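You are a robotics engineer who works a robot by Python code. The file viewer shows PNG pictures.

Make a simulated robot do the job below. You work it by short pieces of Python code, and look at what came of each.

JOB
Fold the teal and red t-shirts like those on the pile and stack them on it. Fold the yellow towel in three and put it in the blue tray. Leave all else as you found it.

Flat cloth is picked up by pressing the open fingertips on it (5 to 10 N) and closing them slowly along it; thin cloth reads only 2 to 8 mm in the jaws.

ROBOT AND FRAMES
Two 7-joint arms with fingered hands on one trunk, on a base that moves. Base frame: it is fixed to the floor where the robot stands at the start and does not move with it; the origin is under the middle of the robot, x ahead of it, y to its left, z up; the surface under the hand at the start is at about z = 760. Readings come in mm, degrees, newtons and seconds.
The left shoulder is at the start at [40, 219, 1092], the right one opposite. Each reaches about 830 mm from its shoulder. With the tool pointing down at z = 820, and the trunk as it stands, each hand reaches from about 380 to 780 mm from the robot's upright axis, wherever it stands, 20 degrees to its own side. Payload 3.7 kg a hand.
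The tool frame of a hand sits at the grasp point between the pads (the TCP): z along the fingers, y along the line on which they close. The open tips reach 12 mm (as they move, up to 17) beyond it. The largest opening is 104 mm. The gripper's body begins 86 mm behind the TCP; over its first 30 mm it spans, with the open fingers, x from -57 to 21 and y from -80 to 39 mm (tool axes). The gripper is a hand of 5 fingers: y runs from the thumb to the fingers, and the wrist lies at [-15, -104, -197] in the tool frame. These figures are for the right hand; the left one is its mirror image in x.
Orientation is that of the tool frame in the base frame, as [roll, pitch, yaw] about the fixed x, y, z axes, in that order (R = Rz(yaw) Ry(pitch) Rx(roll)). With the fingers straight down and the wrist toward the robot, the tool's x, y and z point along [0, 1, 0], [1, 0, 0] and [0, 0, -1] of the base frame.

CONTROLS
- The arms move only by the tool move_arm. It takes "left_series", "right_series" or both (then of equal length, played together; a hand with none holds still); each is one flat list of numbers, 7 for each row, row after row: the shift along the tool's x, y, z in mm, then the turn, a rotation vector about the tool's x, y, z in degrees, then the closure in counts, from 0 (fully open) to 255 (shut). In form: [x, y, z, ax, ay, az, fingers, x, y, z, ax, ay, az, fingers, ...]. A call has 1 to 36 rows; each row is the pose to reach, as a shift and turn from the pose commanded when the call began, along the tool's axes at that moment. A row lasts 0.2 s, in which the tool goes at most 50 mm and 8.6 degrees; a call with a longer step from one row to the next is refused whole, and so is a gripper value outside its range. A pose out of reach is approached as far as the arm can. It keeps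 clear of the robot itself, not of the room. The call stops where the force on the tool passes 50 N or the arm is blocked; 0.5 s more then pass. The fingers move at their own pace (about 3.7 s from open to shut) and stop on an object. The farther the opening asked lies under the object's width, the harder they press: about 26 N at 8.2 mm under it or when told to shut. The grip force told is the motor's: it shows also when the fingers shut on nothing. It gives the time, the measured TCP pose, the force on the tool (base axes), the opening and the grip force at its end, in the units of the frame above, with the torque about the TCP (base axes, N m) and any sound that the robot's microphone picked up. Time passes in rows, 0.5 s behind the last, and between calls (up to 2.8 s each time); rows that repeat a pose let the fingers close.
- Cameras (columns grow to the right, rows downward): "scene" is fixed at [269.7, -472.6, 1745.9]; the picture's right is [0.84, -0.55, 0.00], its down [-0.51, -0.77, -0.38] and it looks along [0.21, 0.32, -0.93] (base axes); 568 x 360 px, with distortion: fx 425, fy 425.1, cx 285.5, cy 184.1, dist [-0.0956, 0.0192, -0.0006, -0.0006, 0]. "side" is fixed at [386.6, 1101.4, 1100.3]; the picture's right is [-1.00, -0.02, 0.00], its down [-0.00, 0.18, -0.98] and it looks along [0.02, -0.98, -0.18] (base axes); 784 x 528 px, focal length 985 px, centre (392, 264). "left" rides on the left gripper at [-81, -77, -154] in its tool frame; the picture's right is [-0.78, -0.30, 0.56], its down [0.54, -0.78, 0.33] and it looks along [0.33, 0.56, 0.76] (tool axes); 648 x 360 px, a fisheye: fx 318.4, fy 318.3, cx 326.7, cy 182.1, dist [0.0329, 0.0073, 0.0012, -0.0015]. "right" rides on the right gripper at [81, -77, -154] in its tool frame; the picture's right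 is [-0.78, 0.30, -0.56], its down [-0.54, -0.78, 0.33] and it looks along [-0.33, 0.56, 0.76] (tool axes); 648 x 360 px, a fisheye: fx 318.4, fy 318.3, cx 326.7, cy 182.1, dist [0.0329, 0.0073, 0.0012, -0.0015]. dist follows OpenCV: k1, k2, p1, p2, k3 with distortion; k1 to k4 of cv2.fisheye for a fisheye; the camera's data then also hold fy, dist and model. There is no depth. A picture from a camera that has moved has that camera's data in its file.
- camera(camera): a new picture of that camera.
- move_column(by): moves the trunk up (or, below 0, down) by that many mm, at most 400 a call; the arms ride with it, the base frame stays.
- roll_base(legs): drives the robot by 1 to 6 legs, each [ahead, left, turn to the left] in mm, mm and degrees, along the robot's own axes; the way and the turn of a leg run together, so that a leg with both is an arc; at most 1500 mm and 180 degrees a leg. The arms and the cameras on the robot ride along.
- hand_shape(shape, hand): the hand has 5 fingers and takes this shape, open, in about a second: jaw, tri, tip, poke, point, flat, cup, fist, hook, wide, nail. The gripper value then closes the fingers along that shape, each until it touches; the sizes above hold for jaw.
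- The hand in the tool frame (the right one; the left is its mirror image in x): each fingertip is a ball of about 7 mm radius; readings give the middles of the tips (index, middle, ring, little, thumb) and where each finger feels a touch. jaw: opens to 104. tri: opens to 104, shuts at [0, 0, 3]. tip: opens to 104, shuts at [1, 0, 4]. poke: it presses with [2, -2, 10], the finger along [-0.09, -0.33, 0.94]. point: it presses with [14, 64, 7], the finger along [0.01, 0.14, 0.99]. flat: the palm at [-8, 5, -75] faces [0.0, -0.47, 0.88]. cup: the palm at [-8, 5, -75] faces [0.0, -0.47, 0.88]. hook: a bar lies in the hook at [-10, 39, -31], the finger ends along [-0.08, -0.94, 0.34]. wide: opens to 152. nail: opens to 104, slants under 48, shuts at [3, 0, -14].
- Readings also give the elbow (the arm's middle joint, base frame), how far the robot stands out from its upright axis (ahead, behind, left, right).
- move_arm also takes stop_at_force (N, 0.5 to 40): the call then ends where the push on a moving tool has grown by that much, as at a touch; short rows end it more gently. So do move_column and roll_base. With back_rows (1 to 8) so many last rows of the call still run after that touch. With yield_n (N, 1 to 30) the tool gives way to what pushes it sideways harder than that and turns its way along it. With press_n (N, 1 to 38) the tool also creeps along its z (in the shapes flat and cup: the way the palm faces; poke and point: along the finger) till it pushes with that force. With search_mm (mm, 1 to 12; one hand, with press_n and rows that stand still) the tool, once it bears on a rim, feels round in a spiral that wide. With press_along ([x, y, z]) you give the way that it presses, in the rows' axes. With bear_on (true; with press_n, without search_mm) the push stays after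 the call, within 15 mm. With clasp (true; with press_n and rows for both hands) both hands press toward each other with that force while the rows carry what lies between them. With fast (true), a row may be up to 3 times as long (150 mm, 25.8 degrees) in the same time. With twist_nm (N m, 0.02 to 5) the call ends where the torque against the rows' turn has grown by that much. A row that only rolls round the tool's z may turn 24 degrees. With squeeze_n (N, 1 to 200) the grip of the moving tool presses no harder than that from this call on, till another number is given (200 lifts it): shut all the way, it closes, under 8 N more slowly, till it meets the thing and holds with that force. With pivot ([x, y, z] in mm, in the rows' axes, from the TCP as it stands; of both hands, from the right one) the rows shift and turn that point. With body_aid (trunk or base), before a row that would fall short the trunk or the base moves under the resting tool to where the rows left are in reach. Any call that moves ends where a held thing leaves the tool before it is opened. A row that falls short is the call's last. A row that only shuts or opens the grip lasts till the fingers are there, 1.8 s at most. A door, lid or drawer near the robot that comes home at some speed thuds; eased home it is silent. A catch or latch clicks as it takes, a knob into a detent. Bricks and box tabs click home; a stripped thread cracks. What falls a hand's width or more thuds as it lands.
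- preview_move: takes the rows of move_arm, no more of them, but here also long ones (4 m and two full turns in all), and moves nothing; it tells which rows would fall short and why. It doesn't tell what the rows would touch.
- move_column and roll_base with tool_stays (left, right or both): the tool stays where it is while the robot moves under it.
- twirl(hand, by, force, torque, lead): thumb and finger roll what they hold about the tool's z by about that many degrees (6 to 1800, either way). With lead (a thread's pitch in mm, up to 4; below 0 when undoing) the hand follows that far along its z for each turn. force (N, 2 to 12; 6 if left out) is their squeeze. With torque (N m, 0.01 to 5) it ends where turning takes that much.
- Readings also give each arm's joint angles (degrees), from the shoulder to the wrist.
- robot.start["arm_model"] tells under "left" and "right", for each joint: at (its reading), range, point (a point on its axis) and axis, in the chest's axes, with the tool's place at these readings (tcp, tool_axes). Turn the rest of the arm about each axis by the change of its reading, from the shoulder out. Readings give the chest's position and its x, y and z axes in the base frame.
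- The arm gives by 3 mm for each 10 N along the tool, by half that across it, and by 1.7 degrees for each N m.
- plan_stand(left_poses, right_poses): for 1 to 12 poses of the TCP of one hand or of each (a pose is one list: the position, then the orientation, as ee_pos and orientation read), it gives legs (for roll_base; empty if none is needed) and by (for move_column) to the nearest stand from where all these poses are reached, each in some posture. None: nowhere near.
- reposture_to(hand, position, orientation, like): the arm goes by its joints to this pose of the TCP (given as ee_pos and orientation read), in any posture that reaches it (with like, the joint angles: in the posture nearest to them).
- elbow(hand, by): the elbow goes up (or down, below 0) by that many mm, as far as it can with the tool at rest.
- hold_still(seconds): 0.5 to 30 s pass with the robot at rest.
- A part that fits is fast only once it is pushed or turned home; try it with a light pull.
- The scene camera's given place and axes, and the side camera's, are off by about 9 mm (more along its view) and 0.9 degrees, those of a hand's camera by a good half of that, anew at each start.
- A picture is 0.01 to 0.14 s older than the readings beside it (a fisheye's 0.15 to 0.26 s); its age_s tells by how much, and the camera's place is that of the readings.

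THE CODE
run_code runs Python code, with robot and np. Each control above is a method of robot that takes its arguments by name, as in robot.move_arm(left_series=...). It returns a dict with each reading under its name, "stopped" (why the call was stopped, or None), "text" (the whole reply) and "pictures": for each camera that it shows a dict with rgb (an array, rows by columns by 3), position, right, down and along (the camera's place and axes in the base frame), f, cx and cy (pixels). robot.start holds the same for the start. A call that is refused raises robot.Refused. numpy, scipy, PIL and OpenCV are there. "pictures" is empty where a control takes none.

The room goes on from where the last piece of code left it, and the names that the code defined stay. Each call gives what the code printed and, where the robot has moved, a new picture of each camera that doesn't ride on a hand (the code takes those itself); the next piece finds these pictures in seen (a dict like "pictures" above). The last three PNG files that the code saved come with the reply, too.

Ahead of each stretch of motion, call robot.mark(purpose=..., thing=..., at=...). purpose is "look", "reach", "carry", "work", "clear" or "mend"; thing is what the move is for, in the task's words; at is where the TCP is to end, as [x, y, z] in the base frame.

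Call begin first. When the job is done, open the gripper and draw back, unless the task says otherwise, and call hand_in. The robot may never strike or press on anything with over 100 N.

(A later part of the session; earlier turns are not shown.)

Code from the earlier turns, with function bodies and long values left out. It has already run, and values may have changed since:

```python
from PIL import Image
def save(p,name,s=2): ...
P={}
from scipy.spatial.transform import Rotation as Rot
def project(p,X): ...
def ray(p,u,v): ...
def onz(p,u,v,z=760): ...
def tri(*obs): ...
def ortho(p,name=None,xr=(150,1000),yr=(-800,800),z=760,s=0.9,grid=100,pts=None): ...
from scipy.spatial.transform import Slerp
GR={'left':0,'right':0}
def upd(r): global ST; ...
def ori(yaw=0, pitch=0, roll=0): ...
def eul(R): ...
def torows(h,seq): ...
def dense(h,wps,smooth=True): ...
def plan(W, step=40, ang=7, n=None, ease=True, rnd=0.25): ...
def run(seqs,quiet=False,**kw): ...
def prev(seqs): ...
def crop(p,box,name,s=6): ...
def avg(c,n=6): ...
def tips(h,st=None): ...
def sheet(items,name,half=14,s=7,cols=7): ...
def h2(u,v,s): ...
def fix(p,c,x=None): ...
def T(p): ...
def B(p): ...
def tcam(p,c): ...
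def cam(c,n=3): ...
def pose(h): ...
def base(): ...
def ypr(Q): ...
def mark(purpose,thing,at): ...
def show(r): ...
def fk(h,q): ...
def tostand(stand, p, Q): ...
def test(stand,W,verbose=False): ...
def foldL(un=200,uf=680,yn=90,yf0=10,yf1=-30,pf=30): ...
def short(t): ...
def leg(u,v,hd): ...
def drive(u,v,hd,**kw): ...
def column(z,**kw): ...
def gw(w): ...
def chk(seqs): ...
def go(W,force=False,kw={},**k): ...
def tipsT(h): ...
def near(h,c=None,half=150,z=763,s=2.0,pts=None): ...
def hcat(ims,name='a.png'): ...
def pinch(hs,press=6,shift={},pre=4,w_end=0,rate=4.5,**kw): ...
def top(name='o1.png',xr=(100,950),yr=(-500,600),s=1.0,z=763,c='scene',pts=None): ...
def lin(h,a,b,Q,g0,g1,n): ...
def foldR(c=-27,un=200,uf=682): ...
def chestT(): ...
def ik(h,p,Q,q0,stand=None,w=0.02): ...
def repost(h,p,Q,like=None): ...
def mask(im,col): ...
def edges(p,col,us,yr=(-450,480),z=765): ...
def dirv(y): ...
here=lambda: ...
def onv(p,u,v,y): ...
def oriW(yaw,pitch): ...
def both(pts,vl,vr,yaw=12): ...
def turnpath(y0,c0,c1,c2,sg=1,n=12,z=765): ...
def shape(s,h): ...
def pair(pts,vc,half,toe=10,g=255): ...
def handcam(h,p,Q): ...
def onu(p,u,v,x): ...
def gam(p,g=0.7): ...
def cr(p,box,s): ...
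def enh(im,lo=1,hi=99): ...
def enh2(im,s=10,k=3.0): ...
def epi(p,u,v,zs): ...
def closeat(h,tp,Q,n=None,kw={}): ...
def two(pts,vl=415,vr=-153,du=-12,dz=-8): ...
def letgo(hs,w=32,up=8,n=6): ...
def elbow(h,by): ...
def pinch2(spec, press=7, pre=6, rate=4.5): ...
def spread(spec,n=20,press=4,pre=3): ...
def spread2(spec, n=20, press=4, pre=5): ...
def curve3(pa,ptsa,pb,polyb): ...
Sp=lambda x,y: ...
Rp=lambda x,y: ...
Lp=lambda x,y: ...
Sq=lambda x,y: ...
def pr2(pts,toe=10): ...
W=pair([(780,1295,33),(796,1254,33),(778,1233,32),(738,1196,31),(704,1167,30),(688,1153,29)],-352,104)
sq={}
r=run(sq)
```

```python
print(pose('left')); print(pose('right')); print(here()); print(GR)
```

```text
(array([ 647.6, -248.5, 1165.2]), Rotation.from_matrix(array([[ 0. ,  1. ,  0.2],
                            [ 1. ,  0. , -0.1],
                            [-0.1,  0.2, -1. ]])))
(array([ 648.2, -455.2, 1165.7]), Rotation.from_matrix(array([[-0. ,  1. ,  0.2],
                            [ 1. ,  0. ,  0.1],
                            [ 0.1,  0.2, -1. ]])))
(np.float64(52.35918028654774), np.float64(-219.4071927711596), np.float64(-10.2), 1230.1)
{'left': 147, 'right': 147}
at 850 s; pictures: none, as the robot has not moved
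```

```python
pl,Rl=pose('left'); pr,Rr=pose('right')
W={'left':[((644,pl[1],1215),Rl,110),((625,pl[1],1268),Rl,0)],'right':[((644,pr[1],1215),Rr,110),((625,pr[1],1268),Rr,0)]}
s=plan(W,step=20)
print(chk(s))
mark('clear','yellow towel in the blue tray',(625,pr[1],1268))
r=go(W,step=20)
print(r['text'][:1500])
```

```text
True
t 852.4 stopped None base [  52.4 -219.4  -10.2] trunk 1228.9
 left p[ 624.8 -248.  1268.5] ypr[ 0.1 11.8 -4.9] F[ 0.1 -0.  -0.3] w96.2 gf0.1 elb[ 445.   -3. 1240.]
 right p[ 624.5 -455.5 1267.8] ypr[ 0.3 11.7  4.9] F[-0.6  0.4 -0.2] w96.2 gf0.0 elb[ 302. -635. 1258.]
t: 852.4
left_ee_pos: [649.5, -173.4, 1268.5]
left_orientation: [168.2, 4.8, 95.8]
left_contact_force: [0.1, 0.0, -0.3]
left_ft_torque: [0.01, 0.01, -0.02]
left_gripper_width: 96.2
left_gripper_force: 0.1
left_shape: jaw
left_fingertips: [[-6.4, 57.9, 3.2], [11.0, 58.8, 3.9], [27.5, 59.3, 0.8], [43.3, 56.4, -18.2], [0.3, -58.3, 1.3]]
left_joint angles: [89.4, 13.9, -46.6, 90.8, 36.4, -111.4, 57.1]
left_elbow: [442.3, 49.1, 1240.0]
right_ee_pos: [673.4, -379.5, 1267.8]
right_orientation: [168.3, -4.8, 98.0]
right_contact_force: [-0.6, 0.3, -0.2]
right_ft_torque: [-0.04, -0.06, -0.06]
right_gripper_width: 96.2
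right_gripper_force: 0.0
right_shape: jaw
right_fingertips: [[6.3, 58.8, 3.1], [-10.6, 58.8, 3.6], [-28.0, 60.0, -0.1], [-43.1, 56.6, -18.9], [0.6, -60.3, 0.5]]
right_joint angles: [93.5, 30.4, -53.4, 84.8, 60.7, -87.3, 36.4]
right_elbow: [374.1, -595.9, 1258.1]
left joints allow a turn about the tool's z of: [130.0, -90.0]
right joints allow a turn about the tool's z of: [110.0, -90.0]
trunk travel left (down, up): [-467.0, 4.0]
robot x, y, heading: [77.6, -211.8, -3.5]
stands out: [680.0, 290.0, 350.0, 440.0]
chest position: [79.6, -212.9, 1228.9]
chest axes: [[0.9984, -0.0568, -0.0036], [0.0568, 0.9984, 0.0005], [0.0035, -0.0007, 1.0]]
at 853 s; pictures: scene, side
```

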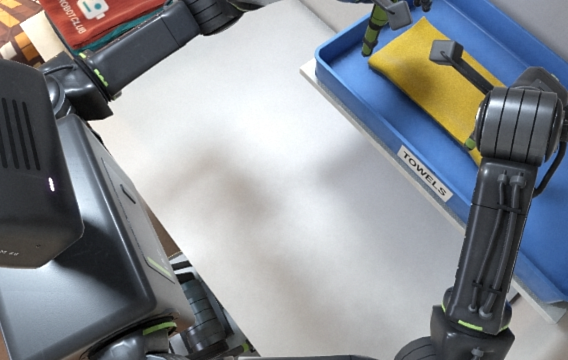

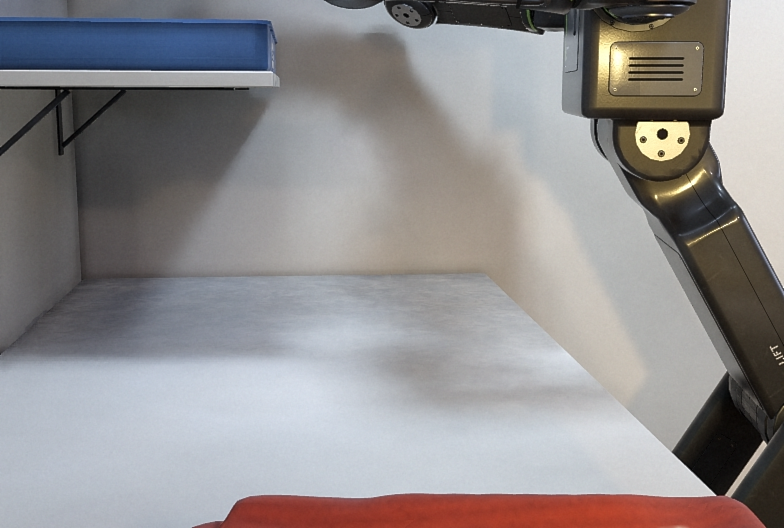

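```python
a=cam('left'); b=cam('right')
from PIL import Image
Image.fromarray(np.vstack([a['rgb'],b['rgb']])).resize((972,1080),Image.LANCZOS).save('hands.png')
print(leg(-200,-175,-10.2), leg(-250,-120,0))
```

```text
[-256.23463306894087, -0.9835958206874562, 0.0] [-310.4086299431915, 72.23098389269562, 10.2]
at 857 s; pictures: hands.png
```

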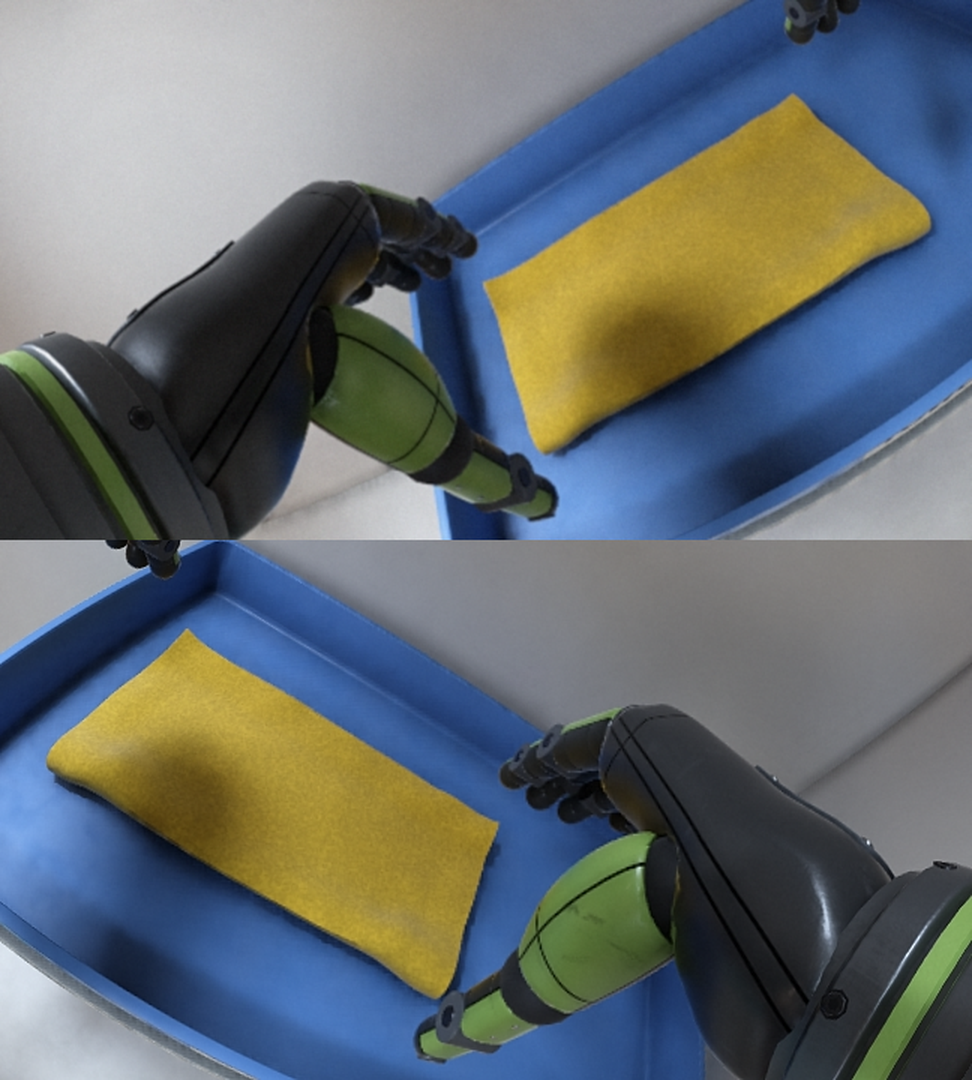

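```python
mark('clear','yellow towel in the blue tray',(355,-255,1268))
r=drive(-250,-120,0)
print(r['stopped']); print([l for l in r['text'].split('\n') if 'sound' in l.lower() or 'bump' in l.lower()])
```

```text
t 860.0 stopped None base [-254.8 -121.8    0.2] trunk 1228.9
 left p[ 316.8  -46.4 1268.9] ypr[10.3 11.8 -5. ] F[-0.5  0.2 -0.6] w96.2 gf0.1 elb[  97.  163. 1240.]
 right p[ 352.9 -251.  1269.1] ypr[10.4 11.7  4.9] F[-0.7  0.8 -0.4] w96.2 gf0.0 elb[  69. -484. 1259.]
None
[]
at 860 s; pictures: scene, side
```

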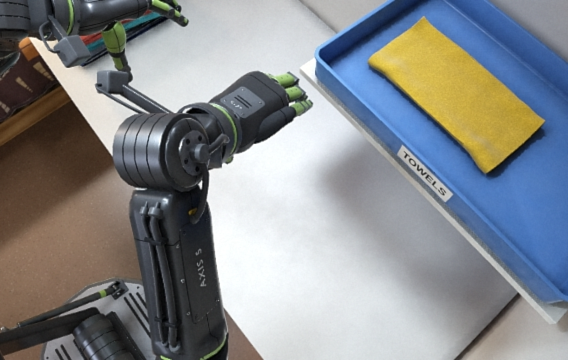

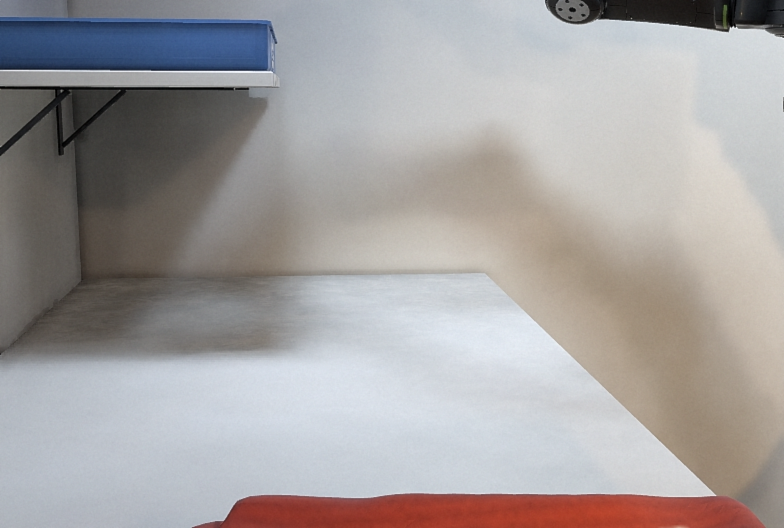

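```python
s=cam('scene'); a=cam('left'); b=cam('right')
s0=robot.start['pictures']['scene']['rgb']
Image.fromarray(np.vstack([s0,s['rgb']])).resize((852,1080),Image.LANCZOS).save('cmp.png')
Image.fromarray(np.vstack([a['rgb'],b['rgb']])).resize((972,1080),Image.LANCZOS).save('hands.png')
```

```text
at 866 s; pictures: cmp.png, hands.png
```

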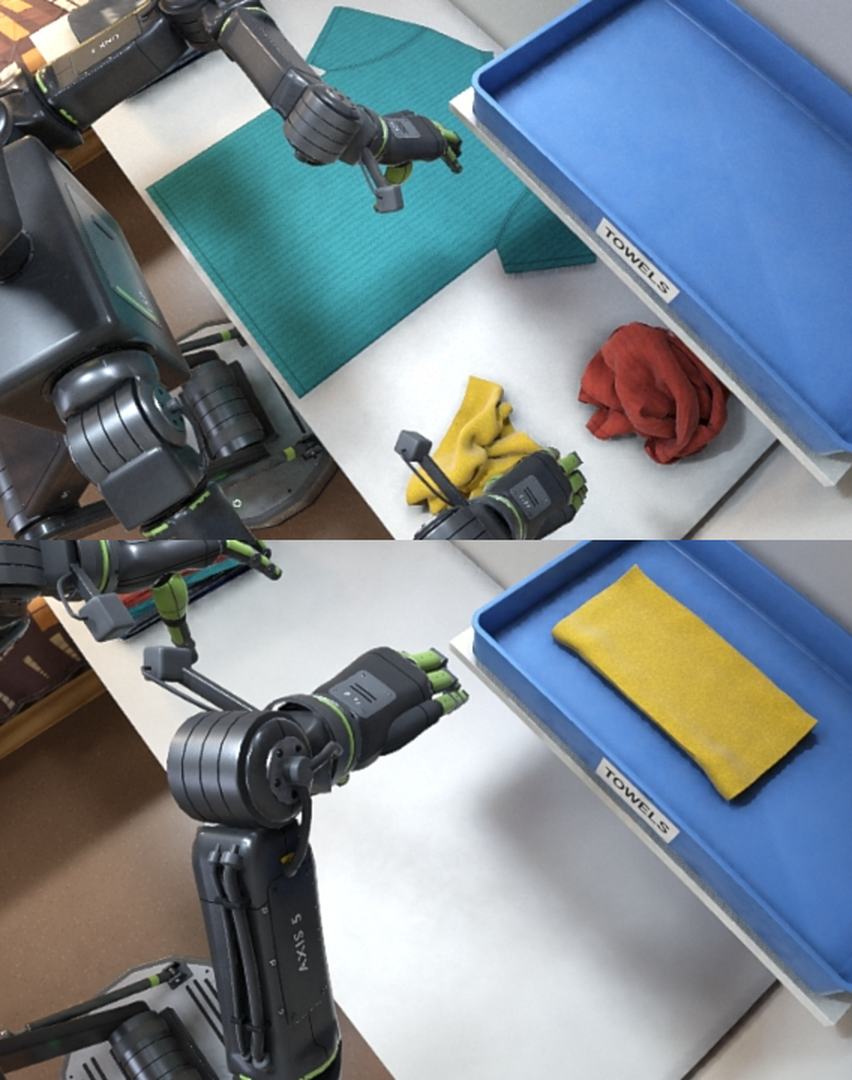

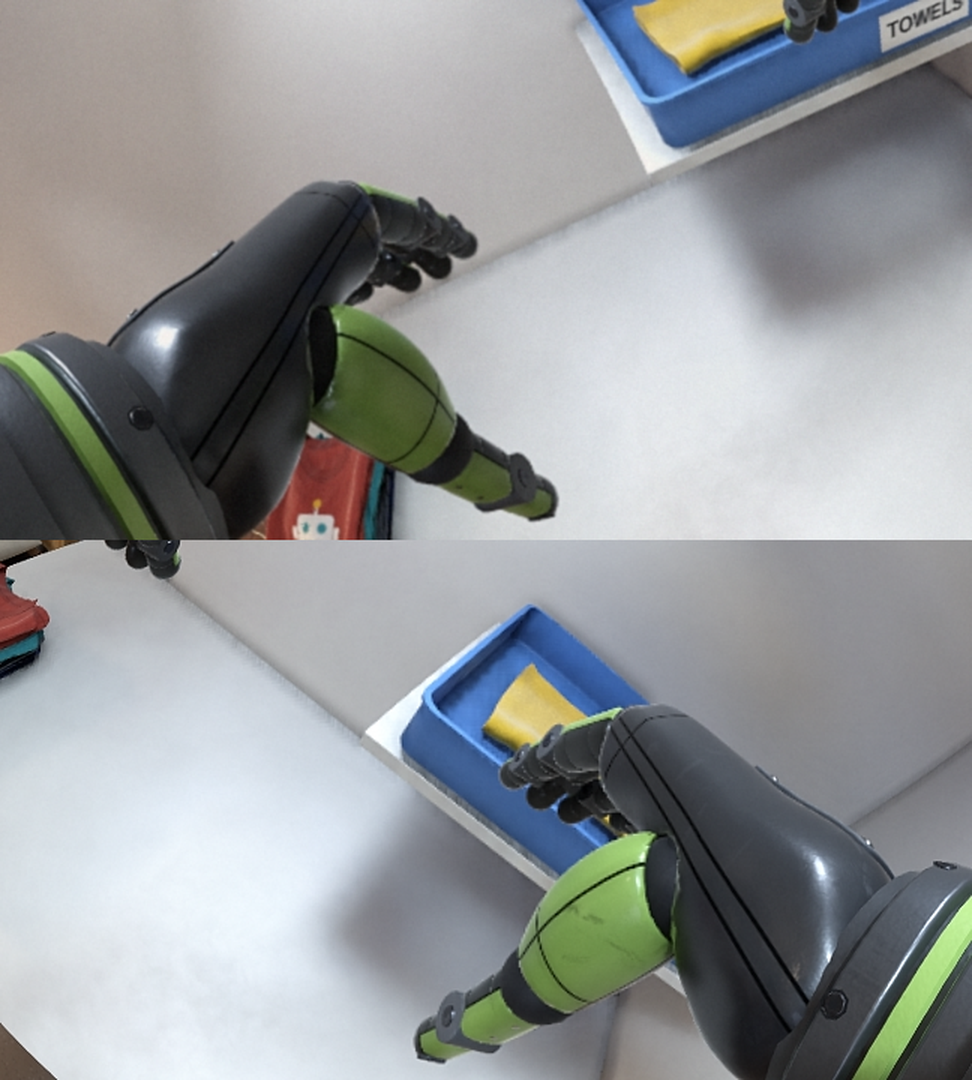

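Request:
hand_in()

```text
Handed in.
```

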